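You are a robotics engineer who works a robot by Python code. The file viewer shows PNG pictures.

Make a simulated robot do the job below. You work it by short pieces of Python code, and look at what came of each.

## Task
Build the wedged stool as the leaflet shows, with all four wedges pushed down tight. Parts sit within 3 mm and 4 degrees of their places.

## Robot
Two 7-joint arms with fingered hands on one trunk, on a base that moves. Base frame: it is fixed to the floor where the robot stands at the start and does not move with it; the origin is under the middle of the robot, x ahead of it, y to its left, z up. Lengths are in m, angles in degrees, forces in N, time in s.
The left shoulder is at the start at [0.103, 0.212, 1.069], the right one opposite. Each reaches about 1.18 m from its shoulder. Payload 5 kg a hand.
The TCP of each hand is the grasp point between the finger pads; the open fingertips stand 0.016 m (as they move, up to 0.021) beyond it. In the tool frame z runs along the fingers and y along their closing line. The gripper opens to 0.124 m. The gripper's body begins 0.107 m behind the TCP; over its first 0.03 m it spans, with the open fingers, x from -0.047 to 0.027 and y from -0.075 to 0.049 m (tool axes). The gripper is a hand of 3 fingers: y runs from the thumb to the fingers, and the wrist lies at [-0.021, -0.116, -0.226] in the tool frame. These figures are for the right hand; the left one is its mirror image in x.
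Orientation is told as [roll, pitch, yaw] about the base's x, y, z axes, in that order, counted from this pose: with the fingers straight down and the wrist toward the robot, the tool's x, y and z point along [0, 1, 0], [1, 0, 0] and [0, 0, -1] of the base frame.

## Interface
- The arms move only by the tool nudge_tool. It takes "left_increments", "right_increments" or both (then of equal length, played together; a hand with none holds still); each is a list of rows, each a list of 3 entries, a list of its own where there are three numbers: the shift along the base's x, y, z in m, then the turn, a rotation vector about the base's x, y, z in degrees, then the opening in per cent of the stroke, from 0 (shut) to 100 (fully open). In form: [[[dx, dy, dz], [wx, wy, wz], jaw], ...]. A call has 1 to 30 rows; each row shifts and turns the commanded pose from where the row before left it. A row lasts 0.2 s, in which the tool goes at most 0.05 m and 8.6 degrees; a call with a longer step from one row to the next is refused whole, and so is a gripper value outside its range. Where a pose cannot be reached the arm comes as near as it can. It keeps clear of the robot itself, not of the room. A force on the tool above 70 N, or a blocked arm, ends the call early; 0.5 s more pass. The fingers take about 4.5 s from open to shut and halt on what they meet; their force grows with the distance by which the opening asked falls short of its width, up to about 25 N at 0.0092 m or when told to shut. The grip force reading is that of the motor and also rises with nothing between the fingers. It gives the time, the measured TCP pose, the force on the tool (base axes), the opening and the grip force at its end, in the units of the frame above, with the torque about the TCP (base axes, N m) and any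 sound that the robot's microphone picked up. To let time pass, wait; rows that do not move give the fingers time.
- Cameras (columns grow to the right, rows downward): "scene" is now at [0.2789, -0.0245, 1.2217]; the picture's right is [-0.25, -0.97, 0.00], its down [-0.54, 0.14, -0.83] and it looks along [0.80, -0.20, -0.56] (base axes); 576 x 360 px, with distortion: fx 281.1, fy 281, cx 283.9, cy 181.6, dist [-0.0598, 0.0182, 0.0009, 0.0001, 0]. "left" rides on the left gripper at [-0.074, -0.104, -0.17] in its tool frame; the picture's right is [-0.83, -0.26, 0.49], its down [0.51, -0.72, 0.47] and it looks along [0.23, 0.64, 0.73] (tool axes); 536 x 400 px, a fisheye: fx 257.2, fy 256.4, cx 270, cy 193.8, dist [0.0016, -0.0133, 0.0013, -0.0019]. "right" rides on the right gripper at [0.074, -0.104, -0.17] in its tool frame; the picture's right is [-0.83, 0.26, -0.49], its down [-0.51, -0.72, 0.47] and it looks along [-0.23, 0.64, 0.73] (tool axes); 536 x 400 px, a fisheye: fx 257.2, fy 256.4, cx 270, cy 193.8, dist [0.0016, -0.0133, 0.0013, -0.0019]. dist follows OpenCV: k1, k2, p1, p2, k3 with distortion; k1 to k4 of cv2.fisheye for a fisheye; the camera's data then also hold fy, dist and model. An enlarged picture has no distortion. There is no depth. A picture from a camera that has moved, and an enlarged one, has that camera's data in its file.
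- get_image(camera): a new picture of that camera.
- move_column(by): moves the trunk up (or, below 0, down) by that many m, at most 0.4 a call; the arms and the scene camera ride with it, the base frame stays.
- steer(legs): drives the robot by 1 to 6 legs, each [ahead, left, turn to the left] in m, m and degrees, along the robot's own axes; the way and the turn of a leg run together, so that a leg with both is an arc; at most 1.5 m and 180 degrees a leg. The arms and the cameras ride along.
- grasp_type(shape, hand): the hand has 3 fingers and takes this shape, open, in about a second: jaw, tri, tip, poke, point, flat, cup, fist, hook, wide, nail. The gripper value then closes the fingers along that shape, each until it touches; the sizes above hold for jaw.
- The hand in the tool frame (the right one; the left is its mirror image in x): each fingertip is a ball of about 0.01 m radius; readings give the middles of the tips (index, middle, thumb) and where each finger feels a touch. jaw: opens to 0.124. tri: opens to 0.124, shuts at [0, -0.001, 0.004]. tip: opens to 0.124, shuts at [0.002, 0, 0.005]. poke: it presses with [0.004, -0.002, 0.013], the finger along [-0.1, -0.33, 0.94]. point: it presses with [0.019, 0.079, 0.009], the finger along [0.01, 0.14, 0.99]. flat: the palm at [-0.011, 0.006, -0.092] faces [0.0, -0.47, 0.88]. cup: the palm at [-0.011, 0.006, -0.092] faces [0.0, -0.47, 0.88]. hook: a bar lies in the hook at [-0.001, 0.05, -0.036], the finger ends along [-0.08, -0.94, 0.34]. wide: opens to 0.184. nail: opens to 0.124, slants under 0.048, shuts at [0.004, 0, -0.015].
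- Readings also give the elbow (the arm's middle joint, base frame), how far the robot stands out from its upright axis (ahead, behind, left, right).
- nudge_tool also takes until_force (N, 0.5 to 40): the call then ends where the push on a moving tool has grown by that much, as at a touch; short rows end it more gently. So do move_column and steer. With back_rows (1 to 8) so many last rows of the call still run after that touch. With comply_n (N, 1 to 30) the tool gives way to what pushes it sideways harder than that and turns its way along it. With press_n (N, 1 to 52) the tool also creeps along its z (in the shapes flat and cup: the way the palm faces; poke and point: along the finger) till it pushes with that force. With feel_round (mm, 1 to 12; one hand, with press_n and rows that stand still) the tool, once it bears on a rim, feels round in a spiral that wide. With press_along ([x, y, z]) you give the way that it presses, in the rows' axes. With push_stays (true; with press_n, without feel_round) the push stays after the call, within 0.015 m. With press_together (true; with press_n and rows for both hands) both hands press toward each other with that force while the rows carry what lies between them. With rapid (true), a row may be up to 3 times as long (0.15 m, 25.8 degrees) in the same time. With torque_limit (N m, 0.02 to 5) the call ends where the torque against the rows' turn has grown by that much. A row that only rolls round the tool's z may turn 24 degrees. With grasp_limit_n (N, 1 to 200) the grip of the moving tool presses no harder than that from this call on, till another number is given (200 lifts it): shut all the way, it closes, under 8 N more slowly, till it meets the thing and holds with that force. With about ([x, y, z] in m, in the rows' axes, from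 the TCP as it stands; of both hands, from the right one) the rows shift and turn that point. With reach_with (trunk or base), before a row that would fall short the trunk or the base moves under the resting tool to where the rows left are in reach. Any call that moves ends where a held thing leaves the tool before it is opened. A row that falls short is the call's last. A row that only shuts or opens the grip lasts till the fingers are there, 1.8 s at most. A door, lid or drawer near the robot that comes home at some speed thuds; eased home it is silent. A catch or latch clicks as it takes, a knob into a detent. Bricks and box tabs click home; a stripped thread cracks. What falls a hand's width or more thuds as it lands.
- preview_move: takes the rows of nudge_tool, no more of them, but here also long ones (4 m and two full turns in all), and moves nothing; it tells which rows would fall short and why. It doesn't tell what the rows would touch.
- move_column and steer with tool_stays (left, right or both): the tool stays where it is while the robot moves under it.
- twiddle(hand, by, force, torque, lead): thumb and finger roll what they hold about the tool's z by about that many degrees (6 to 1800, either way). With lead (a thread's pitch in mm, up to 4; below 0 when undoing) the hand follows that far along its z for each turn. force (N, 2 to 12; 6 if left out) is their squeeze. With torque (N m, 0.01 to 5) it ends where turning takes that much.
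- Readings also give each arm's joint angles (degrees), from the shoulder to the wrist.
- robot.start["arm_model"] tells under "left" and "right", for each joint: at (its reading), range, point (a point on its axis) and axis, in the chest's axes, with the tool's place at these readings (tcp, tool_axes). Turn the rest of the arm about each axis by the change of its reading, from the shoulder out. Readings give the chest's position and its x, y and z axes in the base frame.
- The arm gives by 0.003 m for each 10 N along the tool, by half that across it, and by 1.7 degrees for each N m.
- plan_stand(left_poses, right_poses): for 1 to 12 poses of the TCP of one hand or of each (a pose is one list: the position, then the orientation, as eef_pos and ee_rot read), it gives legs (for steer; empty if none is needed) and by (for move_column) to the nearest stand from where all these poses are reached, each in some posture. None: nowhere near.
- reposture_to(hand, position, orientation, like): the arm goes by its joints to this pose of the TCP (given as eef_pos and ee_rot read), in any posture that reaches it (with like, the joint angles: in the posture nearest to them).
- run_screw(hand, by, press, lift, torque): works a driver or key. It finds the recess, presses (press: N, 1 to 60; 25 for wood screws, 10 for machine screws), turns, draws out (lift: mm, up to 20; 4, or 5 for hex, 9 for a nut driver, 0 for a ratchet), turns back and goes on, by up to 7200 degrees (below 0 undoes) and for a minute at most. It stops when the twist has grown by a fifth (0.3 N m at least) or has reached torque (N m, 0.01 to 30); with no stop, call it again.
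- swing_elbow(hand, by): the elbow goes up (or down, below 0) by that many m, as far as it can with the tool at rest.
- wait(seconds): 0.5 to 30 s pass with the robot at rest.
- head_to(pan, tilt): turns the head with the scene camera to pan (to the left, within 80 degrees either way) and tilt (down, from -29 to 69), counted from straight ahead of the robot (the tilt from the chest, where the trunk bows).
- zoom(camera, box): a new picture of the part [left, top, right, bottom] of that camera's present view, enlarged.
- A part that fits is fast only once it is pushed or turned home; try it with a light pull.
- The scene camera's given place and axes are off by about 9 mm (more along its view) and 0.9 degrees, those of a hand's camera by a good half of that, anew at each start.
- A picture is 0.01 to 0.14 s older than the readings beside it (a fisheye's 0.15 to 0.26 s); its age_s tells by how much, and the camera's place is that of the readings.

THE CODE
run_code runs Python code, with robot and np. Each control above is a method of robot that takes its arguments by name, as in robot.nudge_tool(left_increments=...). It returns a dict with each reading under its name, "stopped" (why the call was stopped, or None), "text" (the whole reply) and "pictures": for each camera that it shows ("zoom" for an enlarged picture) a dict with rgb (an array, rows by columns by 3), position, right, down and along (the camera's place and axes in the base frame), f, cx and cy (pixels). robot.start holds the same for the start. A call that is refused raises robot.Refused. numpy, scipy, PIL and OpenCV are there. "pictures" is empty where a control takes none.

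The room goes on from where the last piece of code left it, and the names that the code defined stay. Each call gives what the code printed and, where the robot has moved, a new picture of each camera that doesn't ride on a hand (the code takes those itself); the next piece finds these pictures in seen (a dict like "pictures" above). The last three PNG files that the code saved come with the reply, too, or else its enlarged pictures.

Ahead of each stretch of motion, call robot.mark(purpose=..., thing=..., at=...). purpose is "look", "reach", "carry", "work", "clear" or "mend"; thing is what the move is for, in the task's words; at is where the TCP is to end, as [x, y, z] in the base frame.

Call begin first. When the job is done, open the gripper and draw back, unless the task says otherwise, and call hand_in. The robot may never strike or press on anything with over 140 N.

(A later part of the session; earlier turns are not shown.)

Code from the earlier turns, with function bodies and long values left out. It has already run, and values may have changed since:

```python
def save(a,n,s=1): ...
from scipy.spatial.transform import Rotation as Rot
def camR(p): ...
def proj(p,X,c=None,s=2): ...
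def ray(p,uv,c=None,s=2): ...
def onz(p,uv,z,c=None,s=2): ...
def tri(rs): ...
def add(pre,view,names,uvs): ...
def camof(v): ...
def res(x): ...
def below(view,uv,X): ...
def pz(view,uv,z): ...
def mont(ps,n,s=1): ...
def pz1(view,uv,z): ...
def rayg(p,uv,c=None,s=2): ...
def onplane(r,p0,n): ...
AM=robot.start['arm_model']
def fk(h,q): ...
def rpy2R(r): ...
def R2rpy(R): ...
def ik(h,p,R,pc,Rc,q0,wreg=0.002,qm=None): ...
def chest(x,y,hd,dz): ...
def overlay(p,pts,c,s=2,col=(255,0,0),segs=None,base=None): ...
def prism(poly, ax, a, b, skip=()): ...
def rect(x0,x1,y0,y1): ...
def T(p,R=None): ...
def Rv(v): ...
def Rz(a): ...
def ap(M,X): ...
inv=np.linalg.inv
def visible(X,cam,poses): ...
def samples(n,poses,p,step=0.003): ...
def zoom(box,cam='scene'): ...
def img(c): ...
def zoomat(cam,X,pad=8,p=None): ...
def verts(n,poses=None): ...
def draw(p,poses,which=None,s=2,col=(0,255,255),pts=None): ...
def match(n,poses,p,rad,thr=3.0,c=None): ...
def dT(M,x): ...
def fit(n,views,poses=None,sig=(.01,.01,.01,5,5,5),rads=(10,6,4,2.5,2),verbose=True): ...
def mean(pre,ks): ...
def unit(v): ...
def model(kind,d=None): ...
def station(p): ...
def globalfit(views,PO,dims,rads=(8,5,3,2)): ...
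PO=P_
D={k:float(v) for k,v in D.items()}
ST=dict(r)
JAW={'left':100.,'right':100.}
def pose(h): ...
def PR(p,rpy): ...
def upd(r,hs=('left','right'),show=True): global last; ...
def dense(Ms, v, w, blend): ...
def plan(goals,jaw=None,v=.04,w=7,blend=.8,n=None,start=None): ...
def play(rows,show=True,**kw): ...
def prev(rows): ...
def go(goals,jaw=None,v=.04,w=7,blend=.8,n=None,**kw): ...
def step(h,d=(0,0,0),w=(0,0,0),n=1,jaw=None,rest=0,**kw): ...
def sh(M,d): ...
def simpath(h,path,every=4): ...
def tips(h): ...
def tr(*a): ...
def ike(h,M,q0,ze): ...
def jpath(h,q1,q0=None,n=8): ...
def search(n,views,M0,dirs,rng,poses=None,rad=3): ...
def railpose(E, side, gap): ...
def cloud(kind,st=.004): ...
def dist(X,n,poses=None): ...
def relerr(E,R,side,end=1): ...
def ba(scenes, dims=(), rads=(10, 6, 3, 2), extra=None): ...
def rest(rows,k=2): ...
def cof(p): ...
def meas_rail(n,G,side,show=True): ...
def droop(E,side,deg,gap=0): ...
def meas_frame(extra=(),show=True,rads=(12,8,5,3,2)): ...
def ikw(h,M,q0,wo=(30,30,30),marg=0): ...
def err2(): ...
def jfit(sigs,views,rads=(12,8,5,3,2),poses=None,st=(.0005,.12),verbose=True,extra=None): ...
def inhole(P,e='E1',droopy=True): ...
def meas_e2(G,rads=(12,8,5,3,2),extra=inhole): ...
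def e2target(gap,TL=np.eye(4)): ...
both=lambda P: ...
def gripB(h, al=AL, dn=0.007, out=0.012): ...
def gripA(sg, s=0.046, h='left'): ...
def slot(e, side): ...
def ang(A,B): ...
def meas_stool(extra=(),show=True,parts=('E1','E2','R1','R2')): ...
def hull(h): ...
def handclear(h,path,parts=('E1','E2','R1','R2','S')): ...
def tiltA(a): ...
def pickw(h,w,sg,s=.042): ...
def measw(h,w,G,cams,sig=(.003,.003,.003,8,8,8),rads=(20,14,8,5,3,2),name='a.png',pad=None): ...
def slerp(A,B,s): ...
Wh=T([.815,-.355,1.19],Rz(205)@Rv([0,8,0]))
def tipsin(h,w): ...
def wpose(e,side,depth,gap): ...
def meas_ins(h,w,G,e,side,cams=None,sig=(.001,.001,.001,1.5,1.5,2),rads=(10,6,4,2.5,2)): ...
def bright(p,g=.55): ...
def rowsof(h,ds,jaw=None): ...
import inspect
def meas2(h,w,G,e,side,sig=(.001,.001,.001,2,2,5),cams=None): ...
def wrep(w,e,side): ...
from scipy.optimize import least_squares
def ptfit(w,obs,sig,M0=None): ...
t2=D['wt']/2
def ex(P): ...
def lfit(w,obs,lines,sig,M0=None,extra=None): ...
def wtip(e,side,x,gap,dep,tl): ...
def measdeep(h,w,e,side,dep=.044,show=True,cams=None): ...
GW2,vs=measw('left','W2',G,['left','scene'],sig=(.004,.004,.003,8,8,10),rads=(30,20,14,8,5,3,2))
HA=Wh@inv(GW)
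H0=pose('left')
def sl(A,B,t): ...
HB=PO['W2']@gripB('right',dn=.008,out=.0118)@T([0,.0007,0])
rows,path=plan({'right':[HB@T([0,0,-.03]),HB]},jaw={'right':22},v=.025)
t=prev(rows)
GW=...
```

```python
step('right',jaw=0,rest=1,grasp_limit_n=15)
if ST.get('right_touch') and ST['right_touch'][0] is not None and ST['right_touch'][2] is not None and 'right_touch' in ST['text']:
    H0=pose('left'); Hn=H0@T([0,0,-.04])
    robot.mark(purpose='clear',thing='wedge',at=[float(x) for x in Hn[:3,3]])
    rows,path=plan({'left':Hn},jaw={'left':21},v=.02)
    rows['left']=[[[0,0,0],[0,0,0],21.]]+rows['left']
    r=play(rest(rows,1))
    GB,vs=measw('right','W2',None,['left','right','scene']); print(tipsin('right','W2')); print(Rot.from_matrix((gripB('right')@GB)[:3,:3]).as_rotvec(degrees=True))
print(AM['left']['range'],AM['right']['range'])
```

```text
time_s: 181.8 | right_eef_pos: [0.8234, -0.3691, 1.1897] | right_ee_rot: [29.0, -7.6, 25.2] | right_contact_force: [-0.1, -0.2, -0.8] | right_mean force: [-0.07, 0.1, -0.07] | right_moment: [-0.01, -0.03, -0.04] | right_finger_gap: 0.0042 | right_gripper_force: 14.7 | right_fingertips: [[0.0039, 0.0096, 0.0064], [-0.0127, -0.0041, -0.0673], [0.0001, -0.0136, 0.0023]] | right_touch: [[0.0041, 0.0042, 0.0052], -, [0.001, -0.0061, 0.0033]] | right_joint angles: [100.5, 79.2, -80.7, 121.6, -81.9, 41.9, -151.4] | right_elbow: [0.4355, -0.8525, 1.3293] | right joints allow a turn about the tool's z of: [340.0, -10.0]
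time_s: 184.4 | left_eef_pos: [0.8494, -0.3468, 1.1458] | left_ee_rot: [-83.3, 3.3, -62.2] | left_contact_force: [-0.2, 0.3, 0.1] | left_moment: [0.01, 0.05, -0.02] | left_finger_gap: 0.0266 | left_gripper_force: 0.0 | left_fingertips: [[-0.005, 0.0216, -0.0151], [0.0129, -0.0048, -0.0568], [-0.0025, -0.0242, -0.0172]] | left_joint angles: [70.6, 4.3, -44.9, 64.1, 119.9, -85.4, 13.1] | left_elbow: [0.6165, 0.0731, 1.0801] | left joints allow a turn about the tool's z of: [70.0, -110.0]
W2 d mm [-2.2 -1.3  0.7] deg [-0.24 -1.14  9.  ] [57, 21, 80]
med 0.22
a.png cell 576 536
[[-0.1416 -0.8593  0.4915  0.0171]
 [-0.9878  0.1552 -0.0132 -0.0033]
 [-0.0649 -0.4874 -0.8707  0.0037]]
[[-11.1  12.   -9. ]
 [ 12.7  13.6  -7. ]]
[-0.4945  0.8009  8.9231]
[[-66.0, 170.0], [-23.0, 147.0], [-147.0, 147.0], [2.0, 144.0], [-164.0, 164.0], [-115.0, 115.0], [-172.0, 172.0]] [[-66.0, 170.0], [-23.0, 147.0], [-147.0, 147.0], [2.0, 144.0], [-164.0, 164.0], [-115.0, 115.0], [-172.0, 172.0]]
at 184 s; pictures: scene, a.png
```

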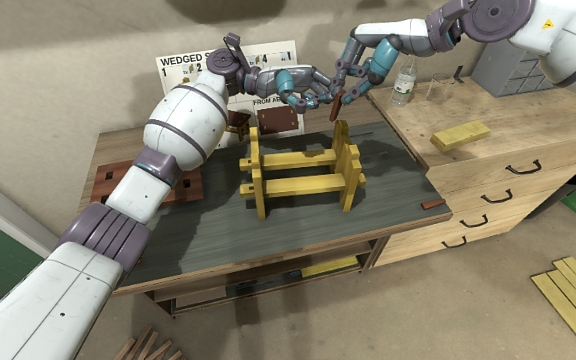

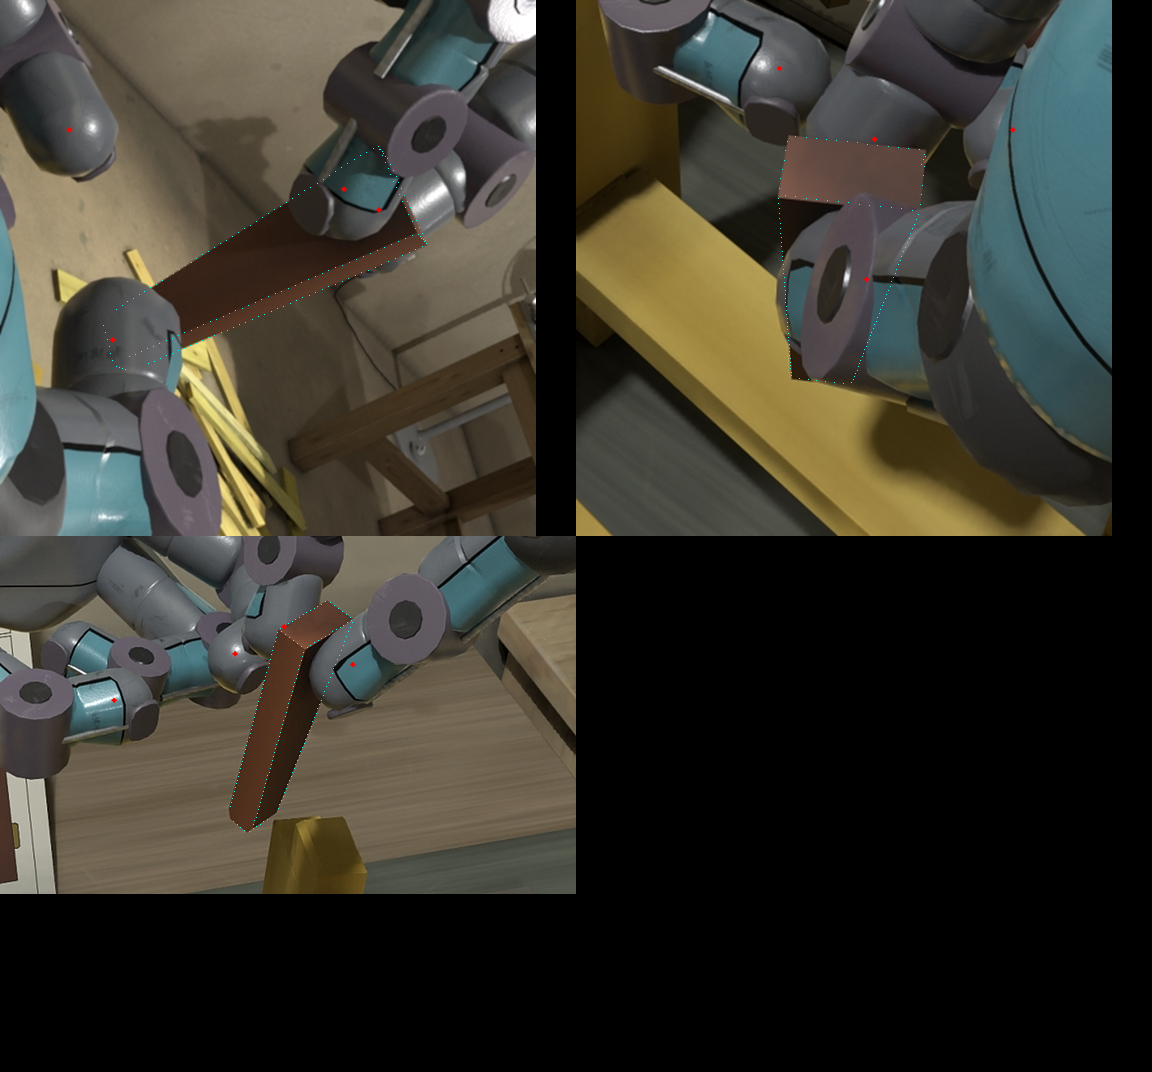

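```python
Rc=np.array(ST['chest axes']).T; pc=np.array(ST['chest position'])
def fkw(h,q):
    p,R,pts=fk(h,q); return T(Rc@p+pc,Rc@R),pts@Rc.T+pc
HIL=wpose('E1',1,.02,.002)@gripB('left',al=28); qLi=ike('left',HIL,[70,50,-65,110,40,-80,70],1.2); print('Lins',R2rpy(HIL[:3,:3]),qLi)
print(ike('left',HIL,[90,70,-90,110,-120,40,-100],1.3))
HP4=PO['W4']@gripA(1,h='right'); HP1=PO['W1']@gripA(1,h='right')
qP4=ike('right',HP4,ST['right_joint angles'],1.2); qP1=ike('right',HP1,[97,-13,-113,86,-114,102,-27],1.3)
print(R2rpy(HP4[:3,:3]),qP4,R2rpy(HP1[:3,:3]),qP1)
rg=np.array(AM['left']['range'],float)
def hand_opt(sg,qL0,qR0,qLref,qRref,yc,al=28):
    GA=inv(gripA(sg,h='right')); GBl=inv(gripB('left',al=al))
    def f(x):
        qL,qR=x[:7],x[7:]; L,pl=fkw('left',qL); R,pr=fkw('right',qR); A=L@GBl; B=R@GA
        hl=ap(L,hull('left')[:,:3]); hr=ap(R,hull('right')[:,:3])
        return np.r_[(A[:3,3]-B[:3,3])*300,Rot.from_matrix(A[:3,:3]@B[:3,:3].T).as_rotvec()*100,(qL-qLref)/50,(qR-qRref)/50,
            np.maximum(0,1.10+hull('left')[:,3]-hl[:,2])*100,np.maximum(0,1.10+hull('right')[:,3]-hr[:,2])*100,(A[:3,3]-[.8,yc,1.16])*[5,5,8],
            max(0,30-abs(qL[5]))*.2,max(0,30-abs(qR[5]))*.2,(pl[3,2]-1.12)*10,(pr[3,2]-1.28)*10]
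    lo=np.r_[rg[:,0],rg[:,0]]+15; hi=np.r_[rg[:,1],rg[:,1]]-15
    s=least_squares(f,np.clip(np.r_[qL0,qR0],lo+1,hi-1),bounds=(lo,hi),max_nfev=200)
    L,pl=fkw('left',s.x[:7]); R,pr=fkw('right',s.x[7:])
    return s.cost,s.x,L,R,L@GBl,pl,pr
rng=np.random.default_rng(0); res=[]
for i in range(12):
    o=hand_opt(1,qLi[0]+rng.normal(0,30,7),qP4[0]+rng.normal(0,30,7),qLi[0],qP4[0],-.2); res.append(o)
res.sort(key=lambda o:o[0]); last=-1
for o in res:
    if o[0]-last>.05: print(round(o[0],2),o[1].round(0),o[4][:3,3].round(3),'L',R2rpy(o[2][:3,:3]).round(0),'R',R2rpy(o[3][:3,:3]).round(0),'wr',o[5][5].round(2),o[6][5].round(2))
    last=o[0]
```

```text
Lins [-28.012    0.0001  -1.2334] (array([ 85.,  40., -81., 110.,  47., -52.,  79.]), np.float64(0.0), array([0.54, 0.34, 1.2 ]))
(array([ 102.,   40., -103.,  110., -133.,   42.,  -88.]), np.float64(0.0), array([0.57, 0.34, 1.3 ]))
[ 0.0001 -0.      7.9721] (array([ 132.,   97., -147.,  117., -135.,   32., -138.]), np.float64(0.0), array([ 0.29, -0.88,  1.29])) [ -0.      0.    -43.643] (array([ 104.,  -17., -119.,   85., -106.,   95.,  -24.]), np.float64(0.0), array([ 0.69, -0.19,  1.3 ]))
3.73 [  76.   22.  -57.  104.   58.  -70.  157.  110.   64.  -99.  122. -145.   58.  -83.] [ 0.959 -0.306  1.162] L [-63.  65.  43.] R [ 20. -15. -10.] wr [ 0.82 -0.13  1.3 ] [ 0.77 -0.41  1.3 ]
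5.19 [  76.    5.  -62.  103.    3. -100.  157.  110.   64. -117.  103.  -81.  -29. -147.] [ 0.994 -0.318  1.211] L [-66.  21.  66.] R [ 63. -39.  -6.] wr [ 0.75 -0.31  1.31] [ 0.85 -0.53  1.16]
6.25 [  80.   27.  -82.  109.  149.   30.   94.  115.   54.  -93.  123. -149.   82. -137.] [ 0.95  -0.308  1.234] L [-179.   46.  -43.] R [-41. -17.  28.] wr [ 0.75 -0.16  1.16] [ 0.75 -0.32  1.4 ]
at 184 s; pictures: none, as the robot has not moved
```

```python
def longrows(goals,start=None):
    rows={}
    for h,gs in goals.items():
        A=pose(h); rows[h]=[]
        for B in gs:
            rows[h].append([[float(x) for x in B[:3,3]-A[:3,3]],[float(x) for x in Rot.from_matrix(B[:3,:3]@A[:3,:3].T).as_rotvec(degrees=True)],float(JAW[h])]); A=B
    return rows
GA=inv(gripA(1,h='right'))
for p,rpy in [([.90,-.29,1.15],(20,-15,-10)),([.88,-.27,1.16],(30,-20,-15)),([.88,-.27,1.16],(35,-25,-25)),([.86,-.10,1.13],(20,-15,-15)),([.86,-.05,1.12],(30,-15,-20))]:
    HR=PR(p,rpy); Wn=HR@GA; HL=Wn@gripB('left',al=30)
    print(p,rpy,'L',HL[:3,3],R2rpy(HL[:3,:3]).round(0))
    for ze in (1.0,1.1,1.2): print('  L',ike('left',HL,res[0][1][:7],ze))
    print('  R',ike('right',HR,res[0][1][7:],1.28))
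    print('  clear',handclear('left',[HL]),handclear('right',[HR]))
```

```text
[0.9, -0.29, 1.15] (20, -15, -10) L [ 0.8939 -0.2483  1.1747] [-64.  65.  45.]
  L (array([ 57.,  12., -31., 115.,  47., -92., 147.]), np.float64(0.0), array([0.53, 0.13, 1.  ]))
  L (array([ 70.,  27., -50., 115.,  57., -75., 160.]), np.float64(0.0), array([0.56, 0.25, 1.1 ]))
  L (array([ 85.,  35., -68., 115.,  63., -62., 168.]), np.float64(0.0), array([0.57, 0.3 , 1.2 ]))
  R (array([  92.,   60.,  -77.,  129., -146.,   72.,  -86.]), np.float64(0.0), array([ 0.56, -0.77,  1.28]))
  clear [0.063] [0.119]
[0.88, -0.27, 1.16] (30, -20, -15) L [ 0.8719 -0.232   1.1896] [-62.  54.  44.]
  L (array([ 57.,  12., -30., 120.,  41., -98., 140.]), np.float64(0.0), array([0.53, 0.14, 1.  ]))
  L (array([ 70.,  28., -48., 120.,  52., -82., 155.]), np.float64(0.0), array([0.56, 0.25, 1.1 ]))
  L (array([ 84.,  36., -65., 120.,  58., -69., 164.]), np.float64(0.0), array([0.57, 0.31, 1.2 ]))
  R (array([  92.,   62.,  -81.,  134., -158.,   70.,  -71.]), np.float64(0.0), array([ 0.55, -0.78,  1.28]))
  clear [0.084] [0.114]
[0.88, -0.27, 1.16] (35, -25, -25) L [ 0.874  -0.2324  1.1906] [-65.  48.  34.]
  L (array([ 57.,  13., -29., 119.,  44., -93., 129.]), np.float64(0.0), array([0.53, 0.15, 1.  ]))
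  L (array([ 70.,  29., -48., 119.,  53., -77., 143.]), np.float64(0.0), array([0.55, 0.26, 1.1 ]))
  L (array([ 84.,  37., -65., 119.,  58., -64., 152.]), np.float64(0.0), array([0.56, 0.32, 1.2 ]))
  R (array([ 140.,   46., -139.,  136., -164.,   73.,  -28.]), np.float64(1.02), array([ 0.6 , -0.69,  1.51]))
  clear [0.088] [0.108]
[0.86, -0.1, 1.13] (20, -15, -15) L [ 0.8575 -0.058   1.1547] [-64.  65.  40.]
  L (array([ 49.,  29., -16., 118.,  67., -91., 131.]), np.float64(0.0), array([0.44, 0.27, 1.  ]))
  L (array([ 59.,  46., -34., 118.,  76., -72., 138.]), np.float64(0.0), array([0.43, 0.37, 1.1 ]))
  L (array([ 75.,  56., -57., 118.,  83., -57., 141.]), np.float64(0.0), array([0.43, 0.42, 1.2 ]))
  R (array([  98.,   34.,  -87.,  125., -152.,   94.,  -67.]), np.float64(0.0), array([ 0.7 , -0.59,  1.28]))
  clear [0.147] [0.099]
[0.86, -0.05, 1.12] (30, -15, -20) L [ 0.8578 -0.0124  1.151 ] [-54.  57.  46.]
  L (array([ 49.,  28., -11., 117.,  62., -99., 122.]), np.float64(0.0), array([0.45, 0.27, 1.  ]))
  L (array([ 58.,  46., -30., 117.,  74., -80., 129.]), np.float64(0.0), array([0.43, 0.38, 1.1 ]))
  L (array([ 73.,  57., -52., 117.,  81., -65., 133.]), np.float64(0.0), array([0.42, 0.43, 1.2 ]))
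  R (array([  99.,   29.,  -92.,  123., -157.,   92.,  -54.]), np.float64(0.0), array([ 0.71, -0.56,  1.28]))
  clear [0.182] [0.12]
at 184 s; pictures: none, as the robot has not moved
```

```python
meas_stool(show=False)
HR=PR([.88,-.09,1.10],(20,-15,-12)); Wn=HR@GA; HLg=Wn@gripB('left',al=30); HLw=HLg@T([0,0,-.075])
print(HLw[:3,3],R2rpy(HLw[:3,:3]),ike('left',HLg,res[0][1][:7],1.1),ike('right',HR,res[0][1][7:],1.3))
rx=ap(inv(slot('E2',-1))@PO['R2'],[0,-.125,0])[0]
Hs=wtip('E2',-1,rx,.003,-.005,0)@inv(GB); R0=pose('right'); L0=pose('left'); print(Hs[:3,3],R2rpy(Hs[:3,:3]))
rows,path=plan({'right':[T([.81,-.455,1.16],sl(R0,Hs,.6)),sh(Hs,[0,-.006,.04]),Hs],'left':[T([.87,-.25,1.17],sl(L0,HLw,.2)),HLw]},v=.035,w=7)
print(len(rows['left']),handclear('left',path['left']),handclear('right',path['right']))
print([round(min(dist(ap(M@GB,cloud('W')),n) for n in ('E2','R2')),3) for M in path['right']])
def hh(L,R):
    a=hull('left');b=hull('right'); return round(float((np.linalg.norm(ap(L,a[:,:3])[:,None]-ap(R,b[:,:3])[None],axis=2)-a[:,3][:,None]-b[:,3][None]).min()),3)
print([hh(a,b) for a,b in zip(path['left'],path['right'])], hh(HLg,HR))
t=prev(rows); simpath('left',path['left'])
```

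```text
E1 d mm [ 0.2  0.3 -0. ] deg [-0.03  0.    0.13] [340, 115]
E2 d mm [ 0.8 -0.4 -0.2] deg [-0.29 -0.    0.16] [60, 321]
R1 d mm [0.8 0.3 0.3] deg [-0.25 -0.27 -0.17] [268, 221]
R2 d mm [0.3 0.4 0. ] deg [0.   0.01 0.02] [252, 249]
med 0.19
tips in E2 [  0.  -55.9  -0.2] [ -0.4 -55.2  -0.4] rot [ 0.29 -0.   -0.14] E2 [ 0.8461 -0.4098  0.87  ] [-0.29  0.01 -0.68]
E1 [ 0.849  -0.1884  0.87  ] [-0.04  0.   -1.11] (array([  0.3, -55. ,   0.1]), array([-0.04, -0.04,  0.35])) (array([  0.3, -55. ,  -0.1]), array([-0.04,  0.  ,  0.29]))
span 0.22064326106425325
[0.8517 0.0217 1.1385] [-63.999   65.1858  42.5834] (array([ 58.,  47., -37., 116.,  74., -68., 138.]), np.float64(0.0), array([0.42, 0.38, 1.1 ])) (array([ 101.,   34.,  -94.,  122., -152.,   86.,  -65.]), np.float64(0.0), array([ 0.7 , -0.59,  1.3 ]))
[ 0.801  -0.4372  1.028 ] [29.1547  0.7176 -9.6104]
18 [0.071 0.071 0.072 0.07  0.073 0.063 0.056 0.059 0.059 0.065 0.077 0.094 0.113 0.134 0.154 0.171 0.179 0.18  0.181] [0.125 0.123 0.119 0.113 0.109 0.105 0.101 0.099 0.095 0.085 0.071 0.057 0.043 0.03  0.019 0.013 0.01  0.009 0.008]
[np.float64(0.079), np.float64(0.075), np.float64(0.069), np.float64(0.062), np.float64(0.056), np.float64(0.051), np.float64(0.047), np.float64(0.044), np.float64(0.04), np.float64(0.031), np.float64(0.02), np.float64(0.015), np.float64(0.013), np.float64(0.011), np.float64(0.01), np.float64(0.008), np.float64(0.005), np.float64(0.004), np.float64(0.003)]
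[0.031, 0.031, 0.041, 0.072, 0.113, 0.152, 0.189, 0.226, 0.257, 0.282, 0.303, 0.324, 0.345, 0.367, 0.388, 0.409, 0.429, 0.442, 0.449] 0.025
preview: every row is in reach
left fingertips at the last pose, as now bent (base frame): [[0.859, 0.043, 1.123], [0.821, 0.071, 1.148], [0.842, 0.032, 1.164]]
right fingertips at the last pose, as now bent (base frame): [[0.812, -0.432, 1.024], [0.791, -0.482, 1.083], [0.787, -0.433, 1.025]]
0 [ 71.   4. -45.  64. 120. -85.  13.] 0.0 elbow [0.61 0.07 1.08] wrist [ 1.   -0.14  1.16]
4 [ 67.  17. -42.  78. 119. -76.  33.] 0.0 elbow [0.57 0.18 1.06] wrist [ 0.96 -0.02  1.18]
8 [ 62.  33. -42.  95. 113. -61.  61.] 0.0 elbow [0.5  0.29 1.07] wrist [0.87 0.08 1.19]
12 [ 61.  49. -44. 108. 102. -52.  93.] 0.0 elbow [0.43 0.39 1.12] wrist [0.79 0.15 1.22]
16 [ 63.  60. -46. 115.  89. -55. 126.] 0.0 elbow [0.38 0.44 1.18] wrist [0.73 0.19 1.27]
18 [ 64.  61. -47. 117.  86. -58. 134.] 0.0 elbow [0.37 0.45 1.19] wrist [0.73 0.19 1.28]
at 184 s; pictures: scene, 742_zoom.png, 743_zoom.png
```

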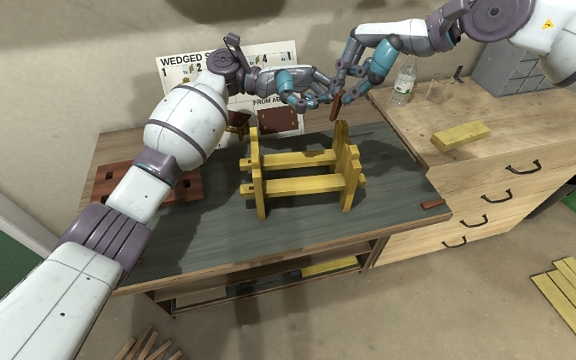

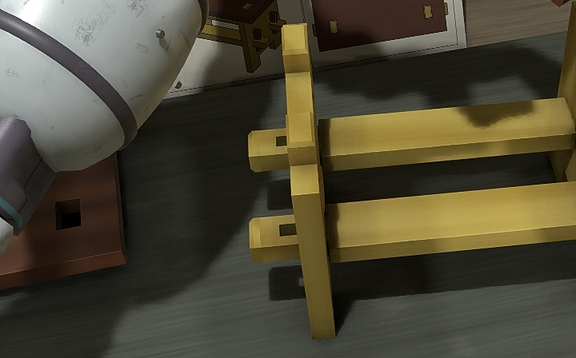

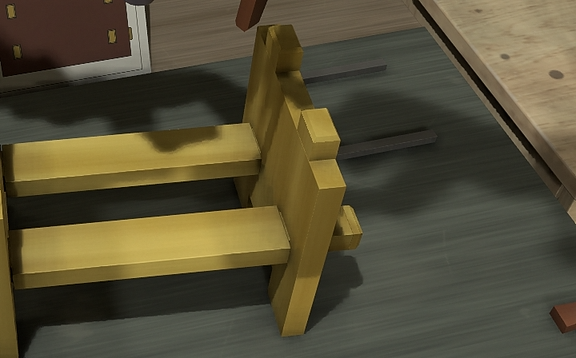

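```python
robot.mark(purpose='carry',thing='wedge',at=[float(x) for x in Hs[:3,3]])
r=play(rest(rows,3))
print((pose('right')[:3,3]-Hs[:3,3])*1000)
GB2,tp=meas2('right','W2',GB,'E2',-1,sig=(.0005,.0005,.0005,1,1,2))
```

```text
time_s: 188.7 | left_eef_pos: [0.8527, 0.0221, 1.1394] | left_ee_rot: [-64.6, 65.4, 42.1] | left_contact_force: [0.3, -0.4, 0.0] | left_mean force: [-0.11, 0.26, 0.03] | left_moment: [0.04, -0.01, 0.01] | left_finger_gap: 0.0266 | left_gripper_force: 0.1 | left_fingertips: [[-0.005, 0.0216, -0.0151], [0.0129, -0.0048, -0.0568], [-0.0025, -0.0242, -0.0172]] | left_joint angles: [67.0, 62.6, -49.6, 116.7, 87.5, -56.1, 133.9] | left_elbow: [0.3751, 0.447, 1.1967] | right_eef_pos: [0.8011, -0.4372, 1.0288] | right_ee_rot: [29.1, 1.1, -9.4] | right_contact_force: [-0.2, 0.6, -0.1] | right_mean force: [-0.08, -0.11, 0.22] | right_moment: [0.0, 0.03, -0.02] | right_finger_gap: 0.0034 | right_gripper_force: 14.6 | right_fingertips: [[0.0039, 0.0096, 0.0064], [-0.0135, -0.0031, -0.071], [0.0021, -0.0136, 0.003]] | right_touch: [[0.0044, 0.0043, 0.0043], -, [0.0025, -0.0063, 0.0046]] | right_joint angles: [87.3, 85.6, -87.6, 131.0, -132.9, 41.7, -91.1] | right_elbow: [0.3785, -0.8663, 1.315] | left joints allow a turn about the tool's z of: [360.0, -100.0] | right joints allow a turn about the tool's z of: [300.0, -20.0]
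[ 0.0629 -0.0405  0.7648]
W2 d mm [0.4 0.2 0.3] deg [ 0.72 -0.13 -0.45] [9, 14, 26, 8]
E2 d mm [0.1 0.  0.1] deg [-0.04  0.03  0.04] [56, 30, 159, 291, 326]
R2 d mm [-0.   0.2 -0. ] deg [-0.02  0.06  0.  ] [34, 99, 130, 247]
med 0.28
tip x, gap, height [-0.1  2.   6. ] head [-0.4  3.  76.1] rot [-0.8 -0.2 -0.3]
a.png cell 576 536
at 189 s; pictures: scene, a.png
```

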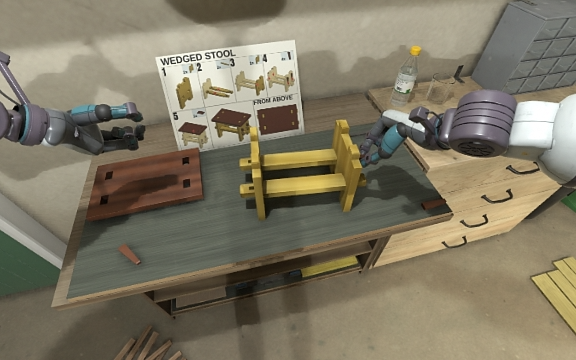

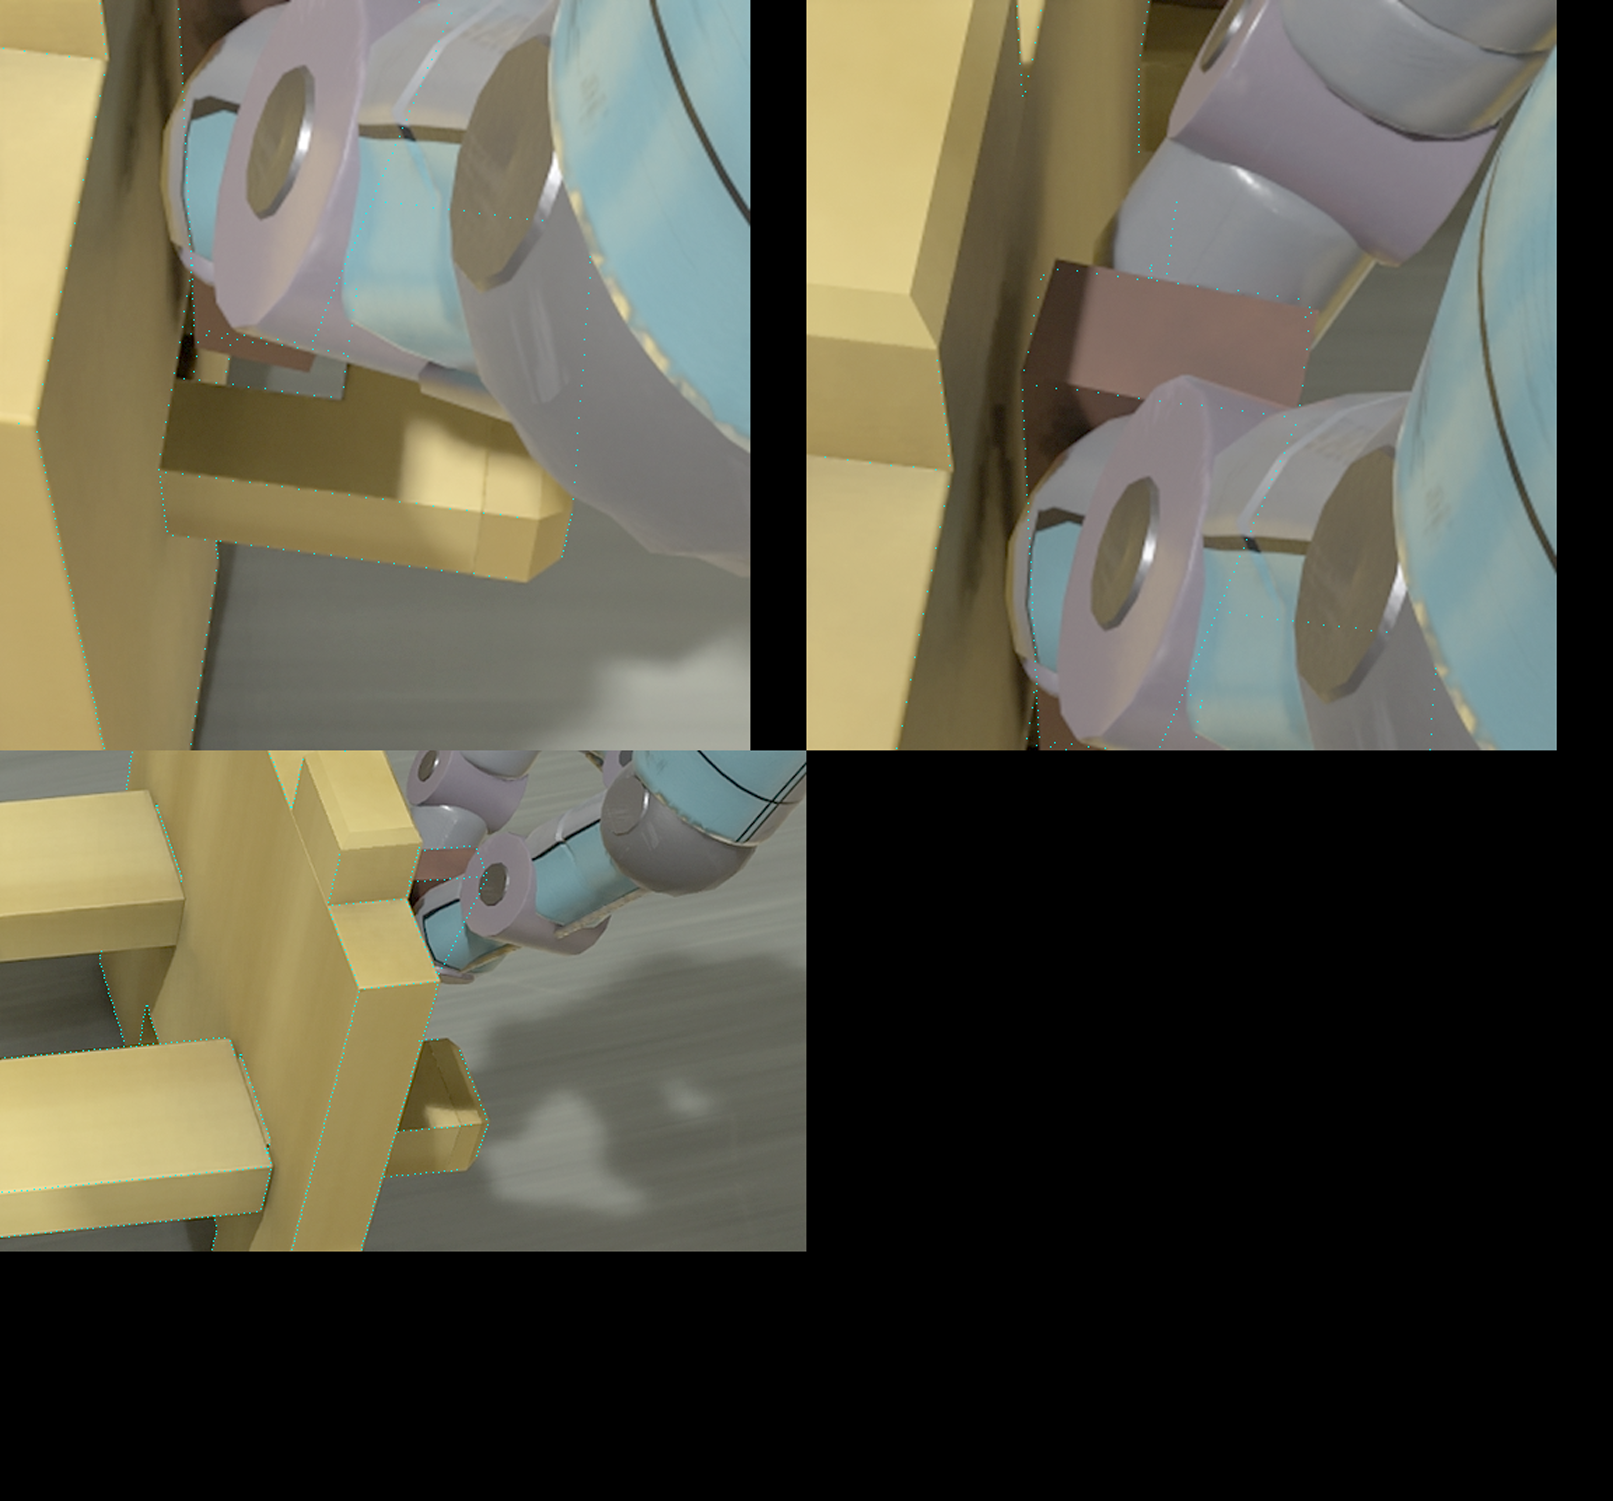

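```python
src=inspect.getsource(match).replace("r,gr,b=col[:,0],col[:,1],col[:,2]","col=np.maximum(col,0)**(1/p.get('gam',1)); r,gr,b=col[:,0],col[:,1],col[:,2]")
exec(src)
def bright(p,g=.55):
    q=dict(p); q.pop('g',None); q['gam']=g; q['rgb']=(255*(p['rgb']/255.)**g).astype(np.uint8); return q
def meas2(h,w,G,e,side,sig=(.001,.001,.001,2,2,5),cams=None):
    PO[w]=pose(h)@G; S=slot(e,side); rn='R1' if side>0 else 'R2'
    tipX=ap(S,[[.016,.04,-.02],[-.016,.04,-.02],[.016,0,0.01],[-.016,0,0.01]])
    headX=ap(PO[w],[[.008,.024,0],[-.008,.024,0],[.008,-.002,-.01],[-.008,-.002,0]])
    vs=[bright(zoomat(h,tipX,8)),bright(zoomat(h,headX,10)),bright(zoomat('scene',np.r_[tipX,headX],8)),zoomat(h,verts(e),5),zoomat('scene',verts(e),5)]+[bright(zoomat(c,np.r_[tipX,headX],8)) for c in (cams or [])]
    vs[3]['skip']=vs[4]['skip']=(w,)
    A0=inv(PO[e])@PO[rn]; tm=tips(h)[[0,2]].mean(0)
    def ex(P):
        A=inv(P[e])@P[rn]; q=[0,.11*(1 if e=='E1' else -1),0]
        return np.r_[(ap(A,q)-ap(A0,q))/[.0003,.001,.0003],Rot.from_matrix(A[:3,:3]@A0[:3,:3].T).as_rotvec()/.003,ap(inv(P[w]),tm)[0]/.0006]
    PO.update(jfit({w:sig,e:(.002,.002,.0002,.5,.05,.7),rn:(.002,.002,.0005,.3,.3,.7)},vs,rads=(16,12,8,6,4,2.5),extra=ex))
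    A=inv(slot(e,side))@PO[w]; A[0,3]-=ap(inv(slot(e,side))@PO[rn],[0,.125*(1 if e=='E1' else -1),0])[0]
    tp=ap(A,[0,0,-D['wl']])*1000; print('tip x, gap, height',tp.round(1),'head',(A[:3,3]*1000).round(1),'rot',Rot.from_matrix(A[:3,:3]).as_rotvec(degrees=True).round(1))
    print('slot outer',(ap(inv(slot(e,side))@PO[rn],[0,(1 if e=='E1' else -1)*(D['rl']+D['s1']),.0087])*1000).round(1))
    mont([draw(z,PO,[w,e,rn],s=1,pts=ap(PO[w],[[t2,0,-.0701],[t2,.0101,-.0701],[-t2,0,-.0701],[-t2,.0101,-.0701]])[(slice(0,2) if h=='right' else slice(2,4))]) for z in vs[:3]+vs[5:]],'a.png',1.4)
    global VW; VW=vs
    return inv(pose(h))@PO[w],tp
GB2,tp=meas2('right','W2',GB@T([0,0,0],Rv([0,-1.3,-2])),'E2',-1)
```

```text
W2 d mm [0.7 0.2 0.7] deg [-0.14  2.52 -1.04] [14, 23, 7]
E2 d mm [0.1 0.2 0.1] deg [0.01 0.01 0.01] [57, 30, 158, 290, 326]
R2 d mm [0.2 0.2 0. ] deg [-0.    0.04 -0.  ] [31, 99, 127, 248]
med 0.28
tip x, gap, height [4.6 3.3 6.5] head [-0.5  3.2 76.4] rot [ 0.2 -4.2 -2.9]
slot outer [ 0.5 15.7 -0.7]
a.png cell 576 536
at 189 s; pictures: a.png
```

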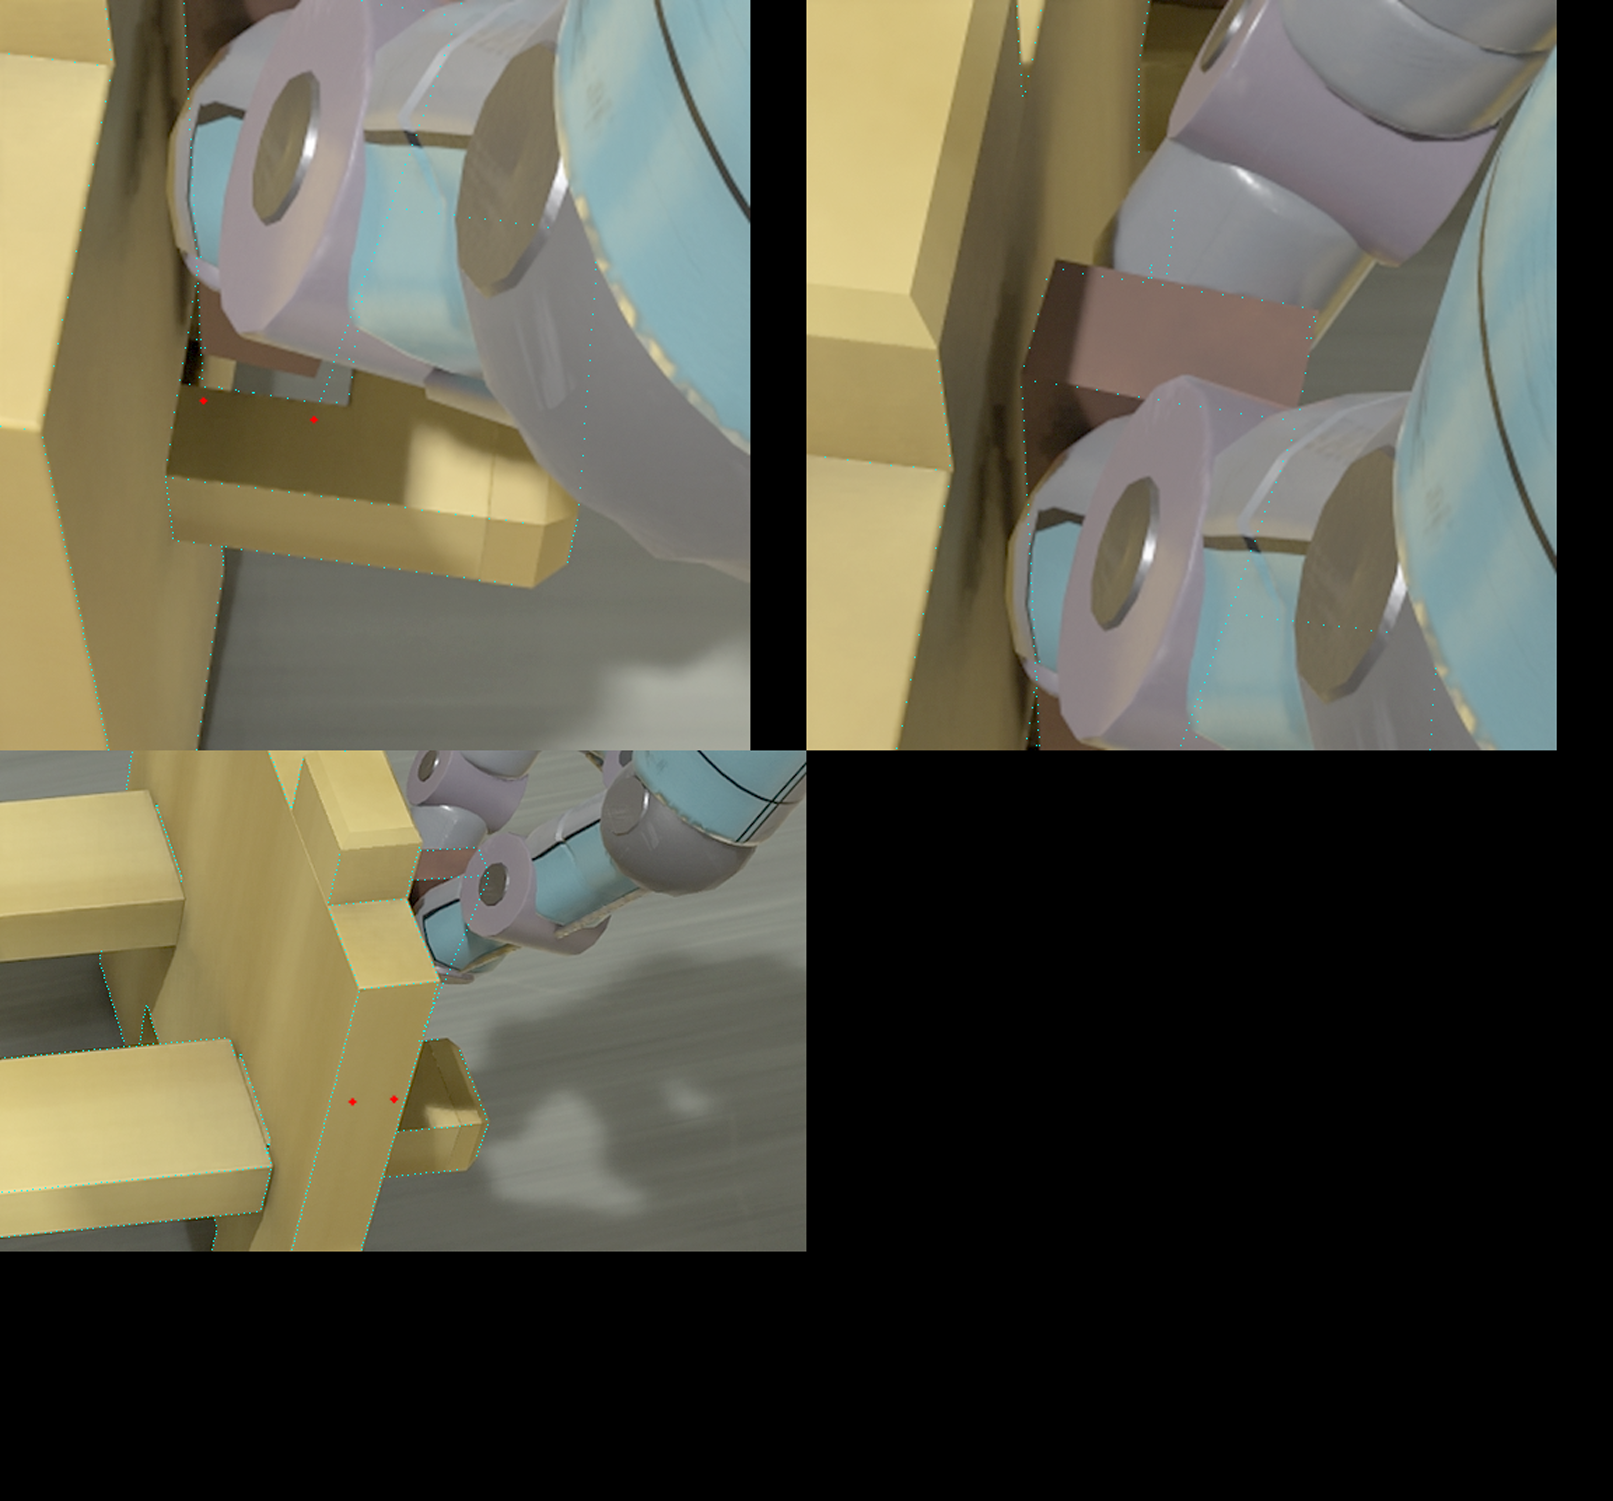

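```python
def manfit(h,w,e,side,pts,G,sig=(.001,.001,.0007,3,3,6)):
    ob=[(VW[i],Xw,(np.array(uv)-[806.4*(i%2),750.4*(i//2)])/1.4) for i,Xw,uv in pts]; tm=tips(h)[[0,2]].mean(0)
    PO[w]=lfit(w,ob,[],sig,pose(h)@G,extra=lambda P:[ap(inv(P[w]),tm)[0]/.0006])
    rn='R1' if side>0 else 'R2'
    A=inv(slot(e,side))@PO[w]; A[0,3]-=ap(inv(slot(e,side))@PO[rn],[0,.125*(1 if e=='E1' else -1),0])[0]
    tp=ap(A,[0,0,-D['wl']])*1000; print('tip x, gap, height',tp.round(1),'outer corner',(ap(A,[0,.0101,-D['wl']])*1000).round(1),'head',(A[:3,3]*1000).round(1),'rot',Rot.from_matrix(A[:3,:3]).as_rotvec(degrees=True).round(1))
    return inv(pose(h))@PO[w]
GB2=manfit('right','W2','E2',-1,[(0,[t2,0,-.0701],(204,353)),(0,[t2,.0101,-.0701],(315,377)),(1,[-t2,0,0],(1056,260)),(1,[-t2,.0201,0],(1318,309)),(1,[t2,0,0],(1022,378))],GB)
```

```text
res [ 0.9  0.8 -0.8 -0.9 -1.8  1.3  1.2  0.8  0.5 -1.6  1.   1.  -0.   1.   0.1  0.2 -0.7]
tip x, gap, height [0.3 2.9 6.3] outer corner [ 1.1 13.   6.3] head [-0.8  3.4 76.4] rot [-0.4 -0.9 -4.3]
at 189 s; pictures: none, as the robot has not moved
```

```python
GB=GB2
r=robot.grasp_type(shape='tip',hand='left'); JAW['left']=100; upd(r,('left',),False)
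rx=ap(inv(slot('E2',-1))@PO['R2'],[0,-.125,0])[0]
H1=wtip('E2',-1,rx,.0024,-.002,0)@inv(GB); H2=wtip('E2',-1,rx,.0017,.024,0)@inv(GB)
robot.mark(purpose='carry',thing='wedge',at=[float(x) for x in H2[:3,3]])
r1,_=plan({'right':H1},n=3); r2,_=plan({'right':H2},v=.004,start={'right':H1})
rows={'right':r1['right']+r2['right']}; rows=rest(rows,2); rows['left']=[[[0,0,0],[0,0,0],24.]]*len(rows['right'])
r=play(rows,until_force=2.5)
PO['W2']=pose('right')@GB; wrep('W2','E2',-1)
X=ap(slot('E2',-1),[[.02,.04,0],[-.02,.04,0.05],[.02,-.005,-.02],[-.02,-.005,0.05]])
vs=[bright(zoomat('right',X,8)),bright(zoomat('scene',X,4))]
mont([draw(z,PO,['W2','E2','R2'],s=1,pts=tips('right')) for z in vs[:2]],'a.png',1.5)
```

```text
time_s: 191.5 | left_eef_pos: [0.8529, 0.022, 1.1394] | left_ee_rot: [-64.6, 65.4, 42.1] | left_contact_force: [-0.1, -0.4, 0.2] | left_moment: [0.0, 0.01, 0.0] | left_finger_gap: 0.0315 | left_gripper_force: 3.3 | left_fingertips: [[-0.0023, 0.0246, 0.0051], [0.0117, -0.0054, -0.0573], [-0.0003, -0.0269, 0.0035]] | left_joint angles: [67.0, 62.6, -49.5, 116.7, 87.5, -56.1, 133.9] | left_elbow: [0.3751, 0.447, 1.1967] | right_eef_pos: [0.801, -0.4366, 1.0211] | right_ee_rot: [29.0, 0.1, -5.5] | right_contact_force: [0.3, 0.0, 1.1] | right_moment: [0.0, 0.04, -0.02] | right_finger_gap: 0.0049 | right_gripper_force: 14.6 | right_fingertips: [[0.0039, 0.0096, 0.0064], [-0.0135, -0.0031, -0.071], [0.0021, -0.0136, 0.003]] | right_touch: [[0.0041, 0.0035, 0.0044], -, [0.0016, -0.0065, 0.0039]] | right_joint angles: [86.4, 85.7, -87.8, 129.6, -130.9, 37.9, -96.9] | right_elbow: [0.3835, -0.8677, 1.3088] | left joints allow a turn about the tool's z of: [360.0, -100.0] | right joints allow a turn about the tool's z of: [310.0, -20.0] | stopped in row 7 (right hand): the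 force on the tool changed by as much as was asked; the commanded pose now lies on the row's line, as far along as the tool got
STOPPED stopped in row 7 (right hand): the force on the tool changed by as much as was asked; the commanded pose now lies on the row's line, as far along as the tool got
W2 tip [ 0.9  2.6 -1.5] head [ 1.   2.7 68.7] rot [-0.1  0.1 -0.4]
a.png cell 576 536
at 192 s; pictures: scene, a.png
```

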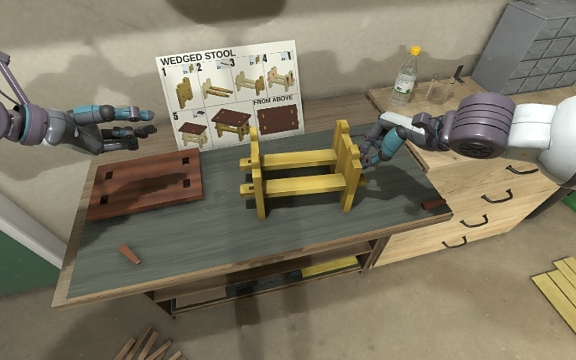

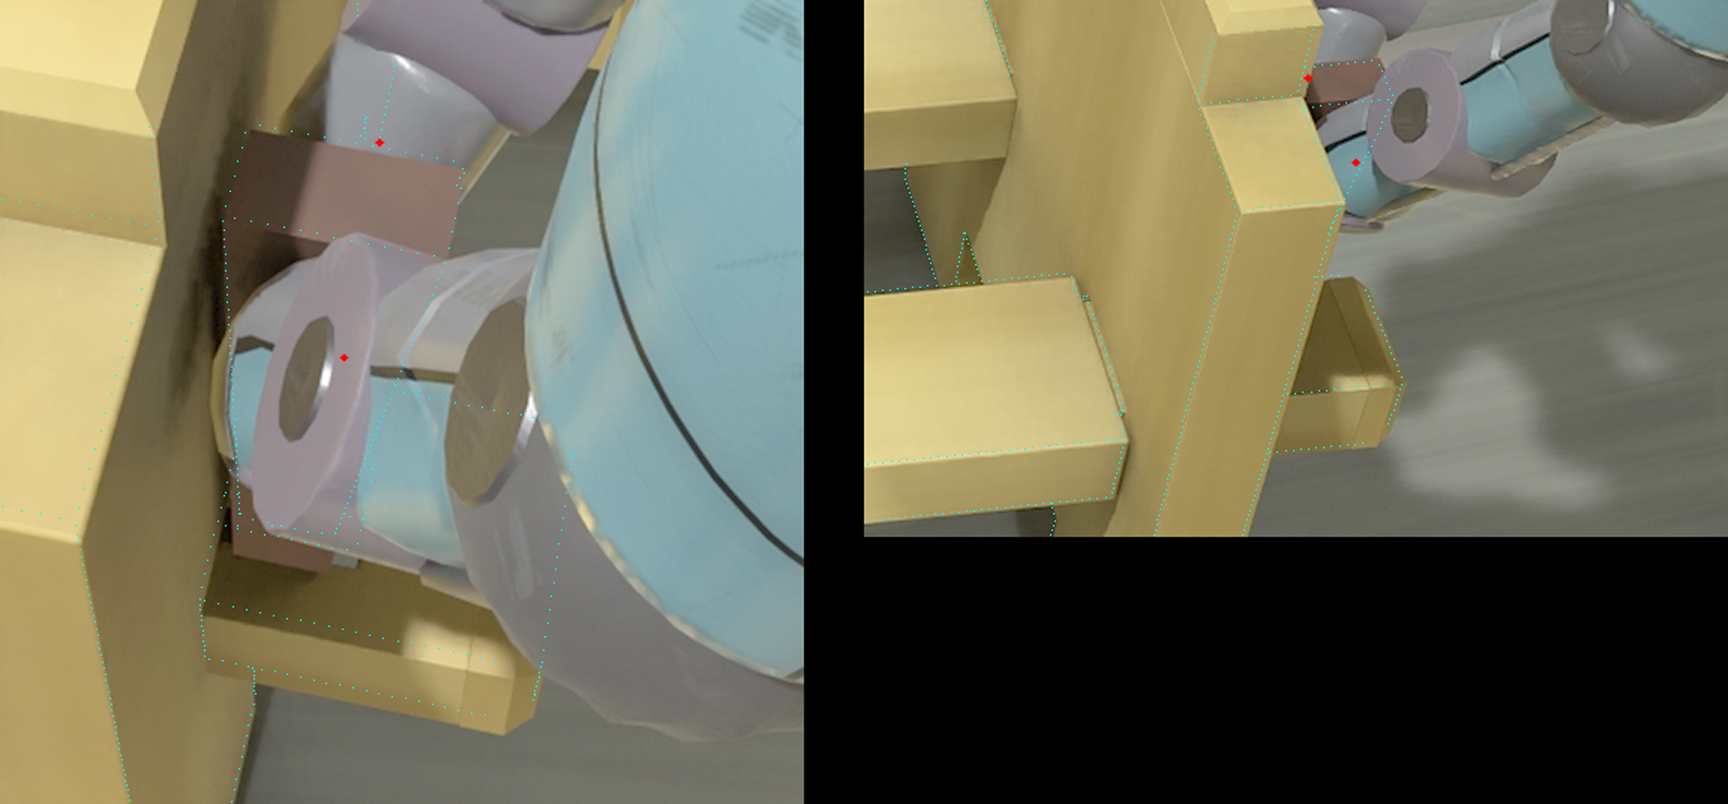

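```python
rows={'right':[[[.0007,0,.0008],[0,0,0],0.],[[.0007,.0002,0],[0,0,0],0.],[[0,0,0],[0,0,0],0.]]+[[[0,0,-.002],[0,0,0],0.]]*2+[[[0,.00014,-.004],[0,0,0],0.]]*5+[[[0,0,0],[0,0,0],0.]]*2}
r=play(rows,until_force=3)
PO['W2']=pose('right')@GB; wrep('W2','E2',-1)
vs=[bright(zoomat('right',X,8)),bright(zoomat('scene',X,4))]
mont([draw(z,PO,['W2','E2','R2'],s=1,pts=tips('right')) for z in vs[:2]],'a.png',1.5)
```

```text
time_s: 197.3 | right_eef_pos: [0.803, -0.4362, 0.9969] | right_ee_rot: [29.0, 0.1, -5.5] | right_contact_force: [0.6, 0.2, 0.4] | right_mean force: [-0.22, -0.07, -0.01] | right_moment: [-0.01, 0.03, -0.01] | right_finger_gap: 0.0047 | right_gripper_force: 15.0 | right_fingertips: [[0.0039, 0.0096, 0.0064], [-0.0135, -0.0031, -0.071], [0.0009, -0.0144, 0.0023]] | right_touch: [[0.0036, 0.0039, 0.0056], -, [0.0007, -0.0063, 0.0031]] | right_joint angles: [84.1, 84.5, -88.5, 128.4, -135.0, 36.3, -94.5] | right_elbow: [0.388, -0.8644, 1.3044] | right joints allow a turn about the tool's z of: [310.0, -20.0]
W2 tip [ -1.1   2.  -25.7] head [-1.   2.2 44.5] rot [-0.1  0.1 -0.4]
a.png cell 576 536
at 198 s; pictures: scene, a.png
```

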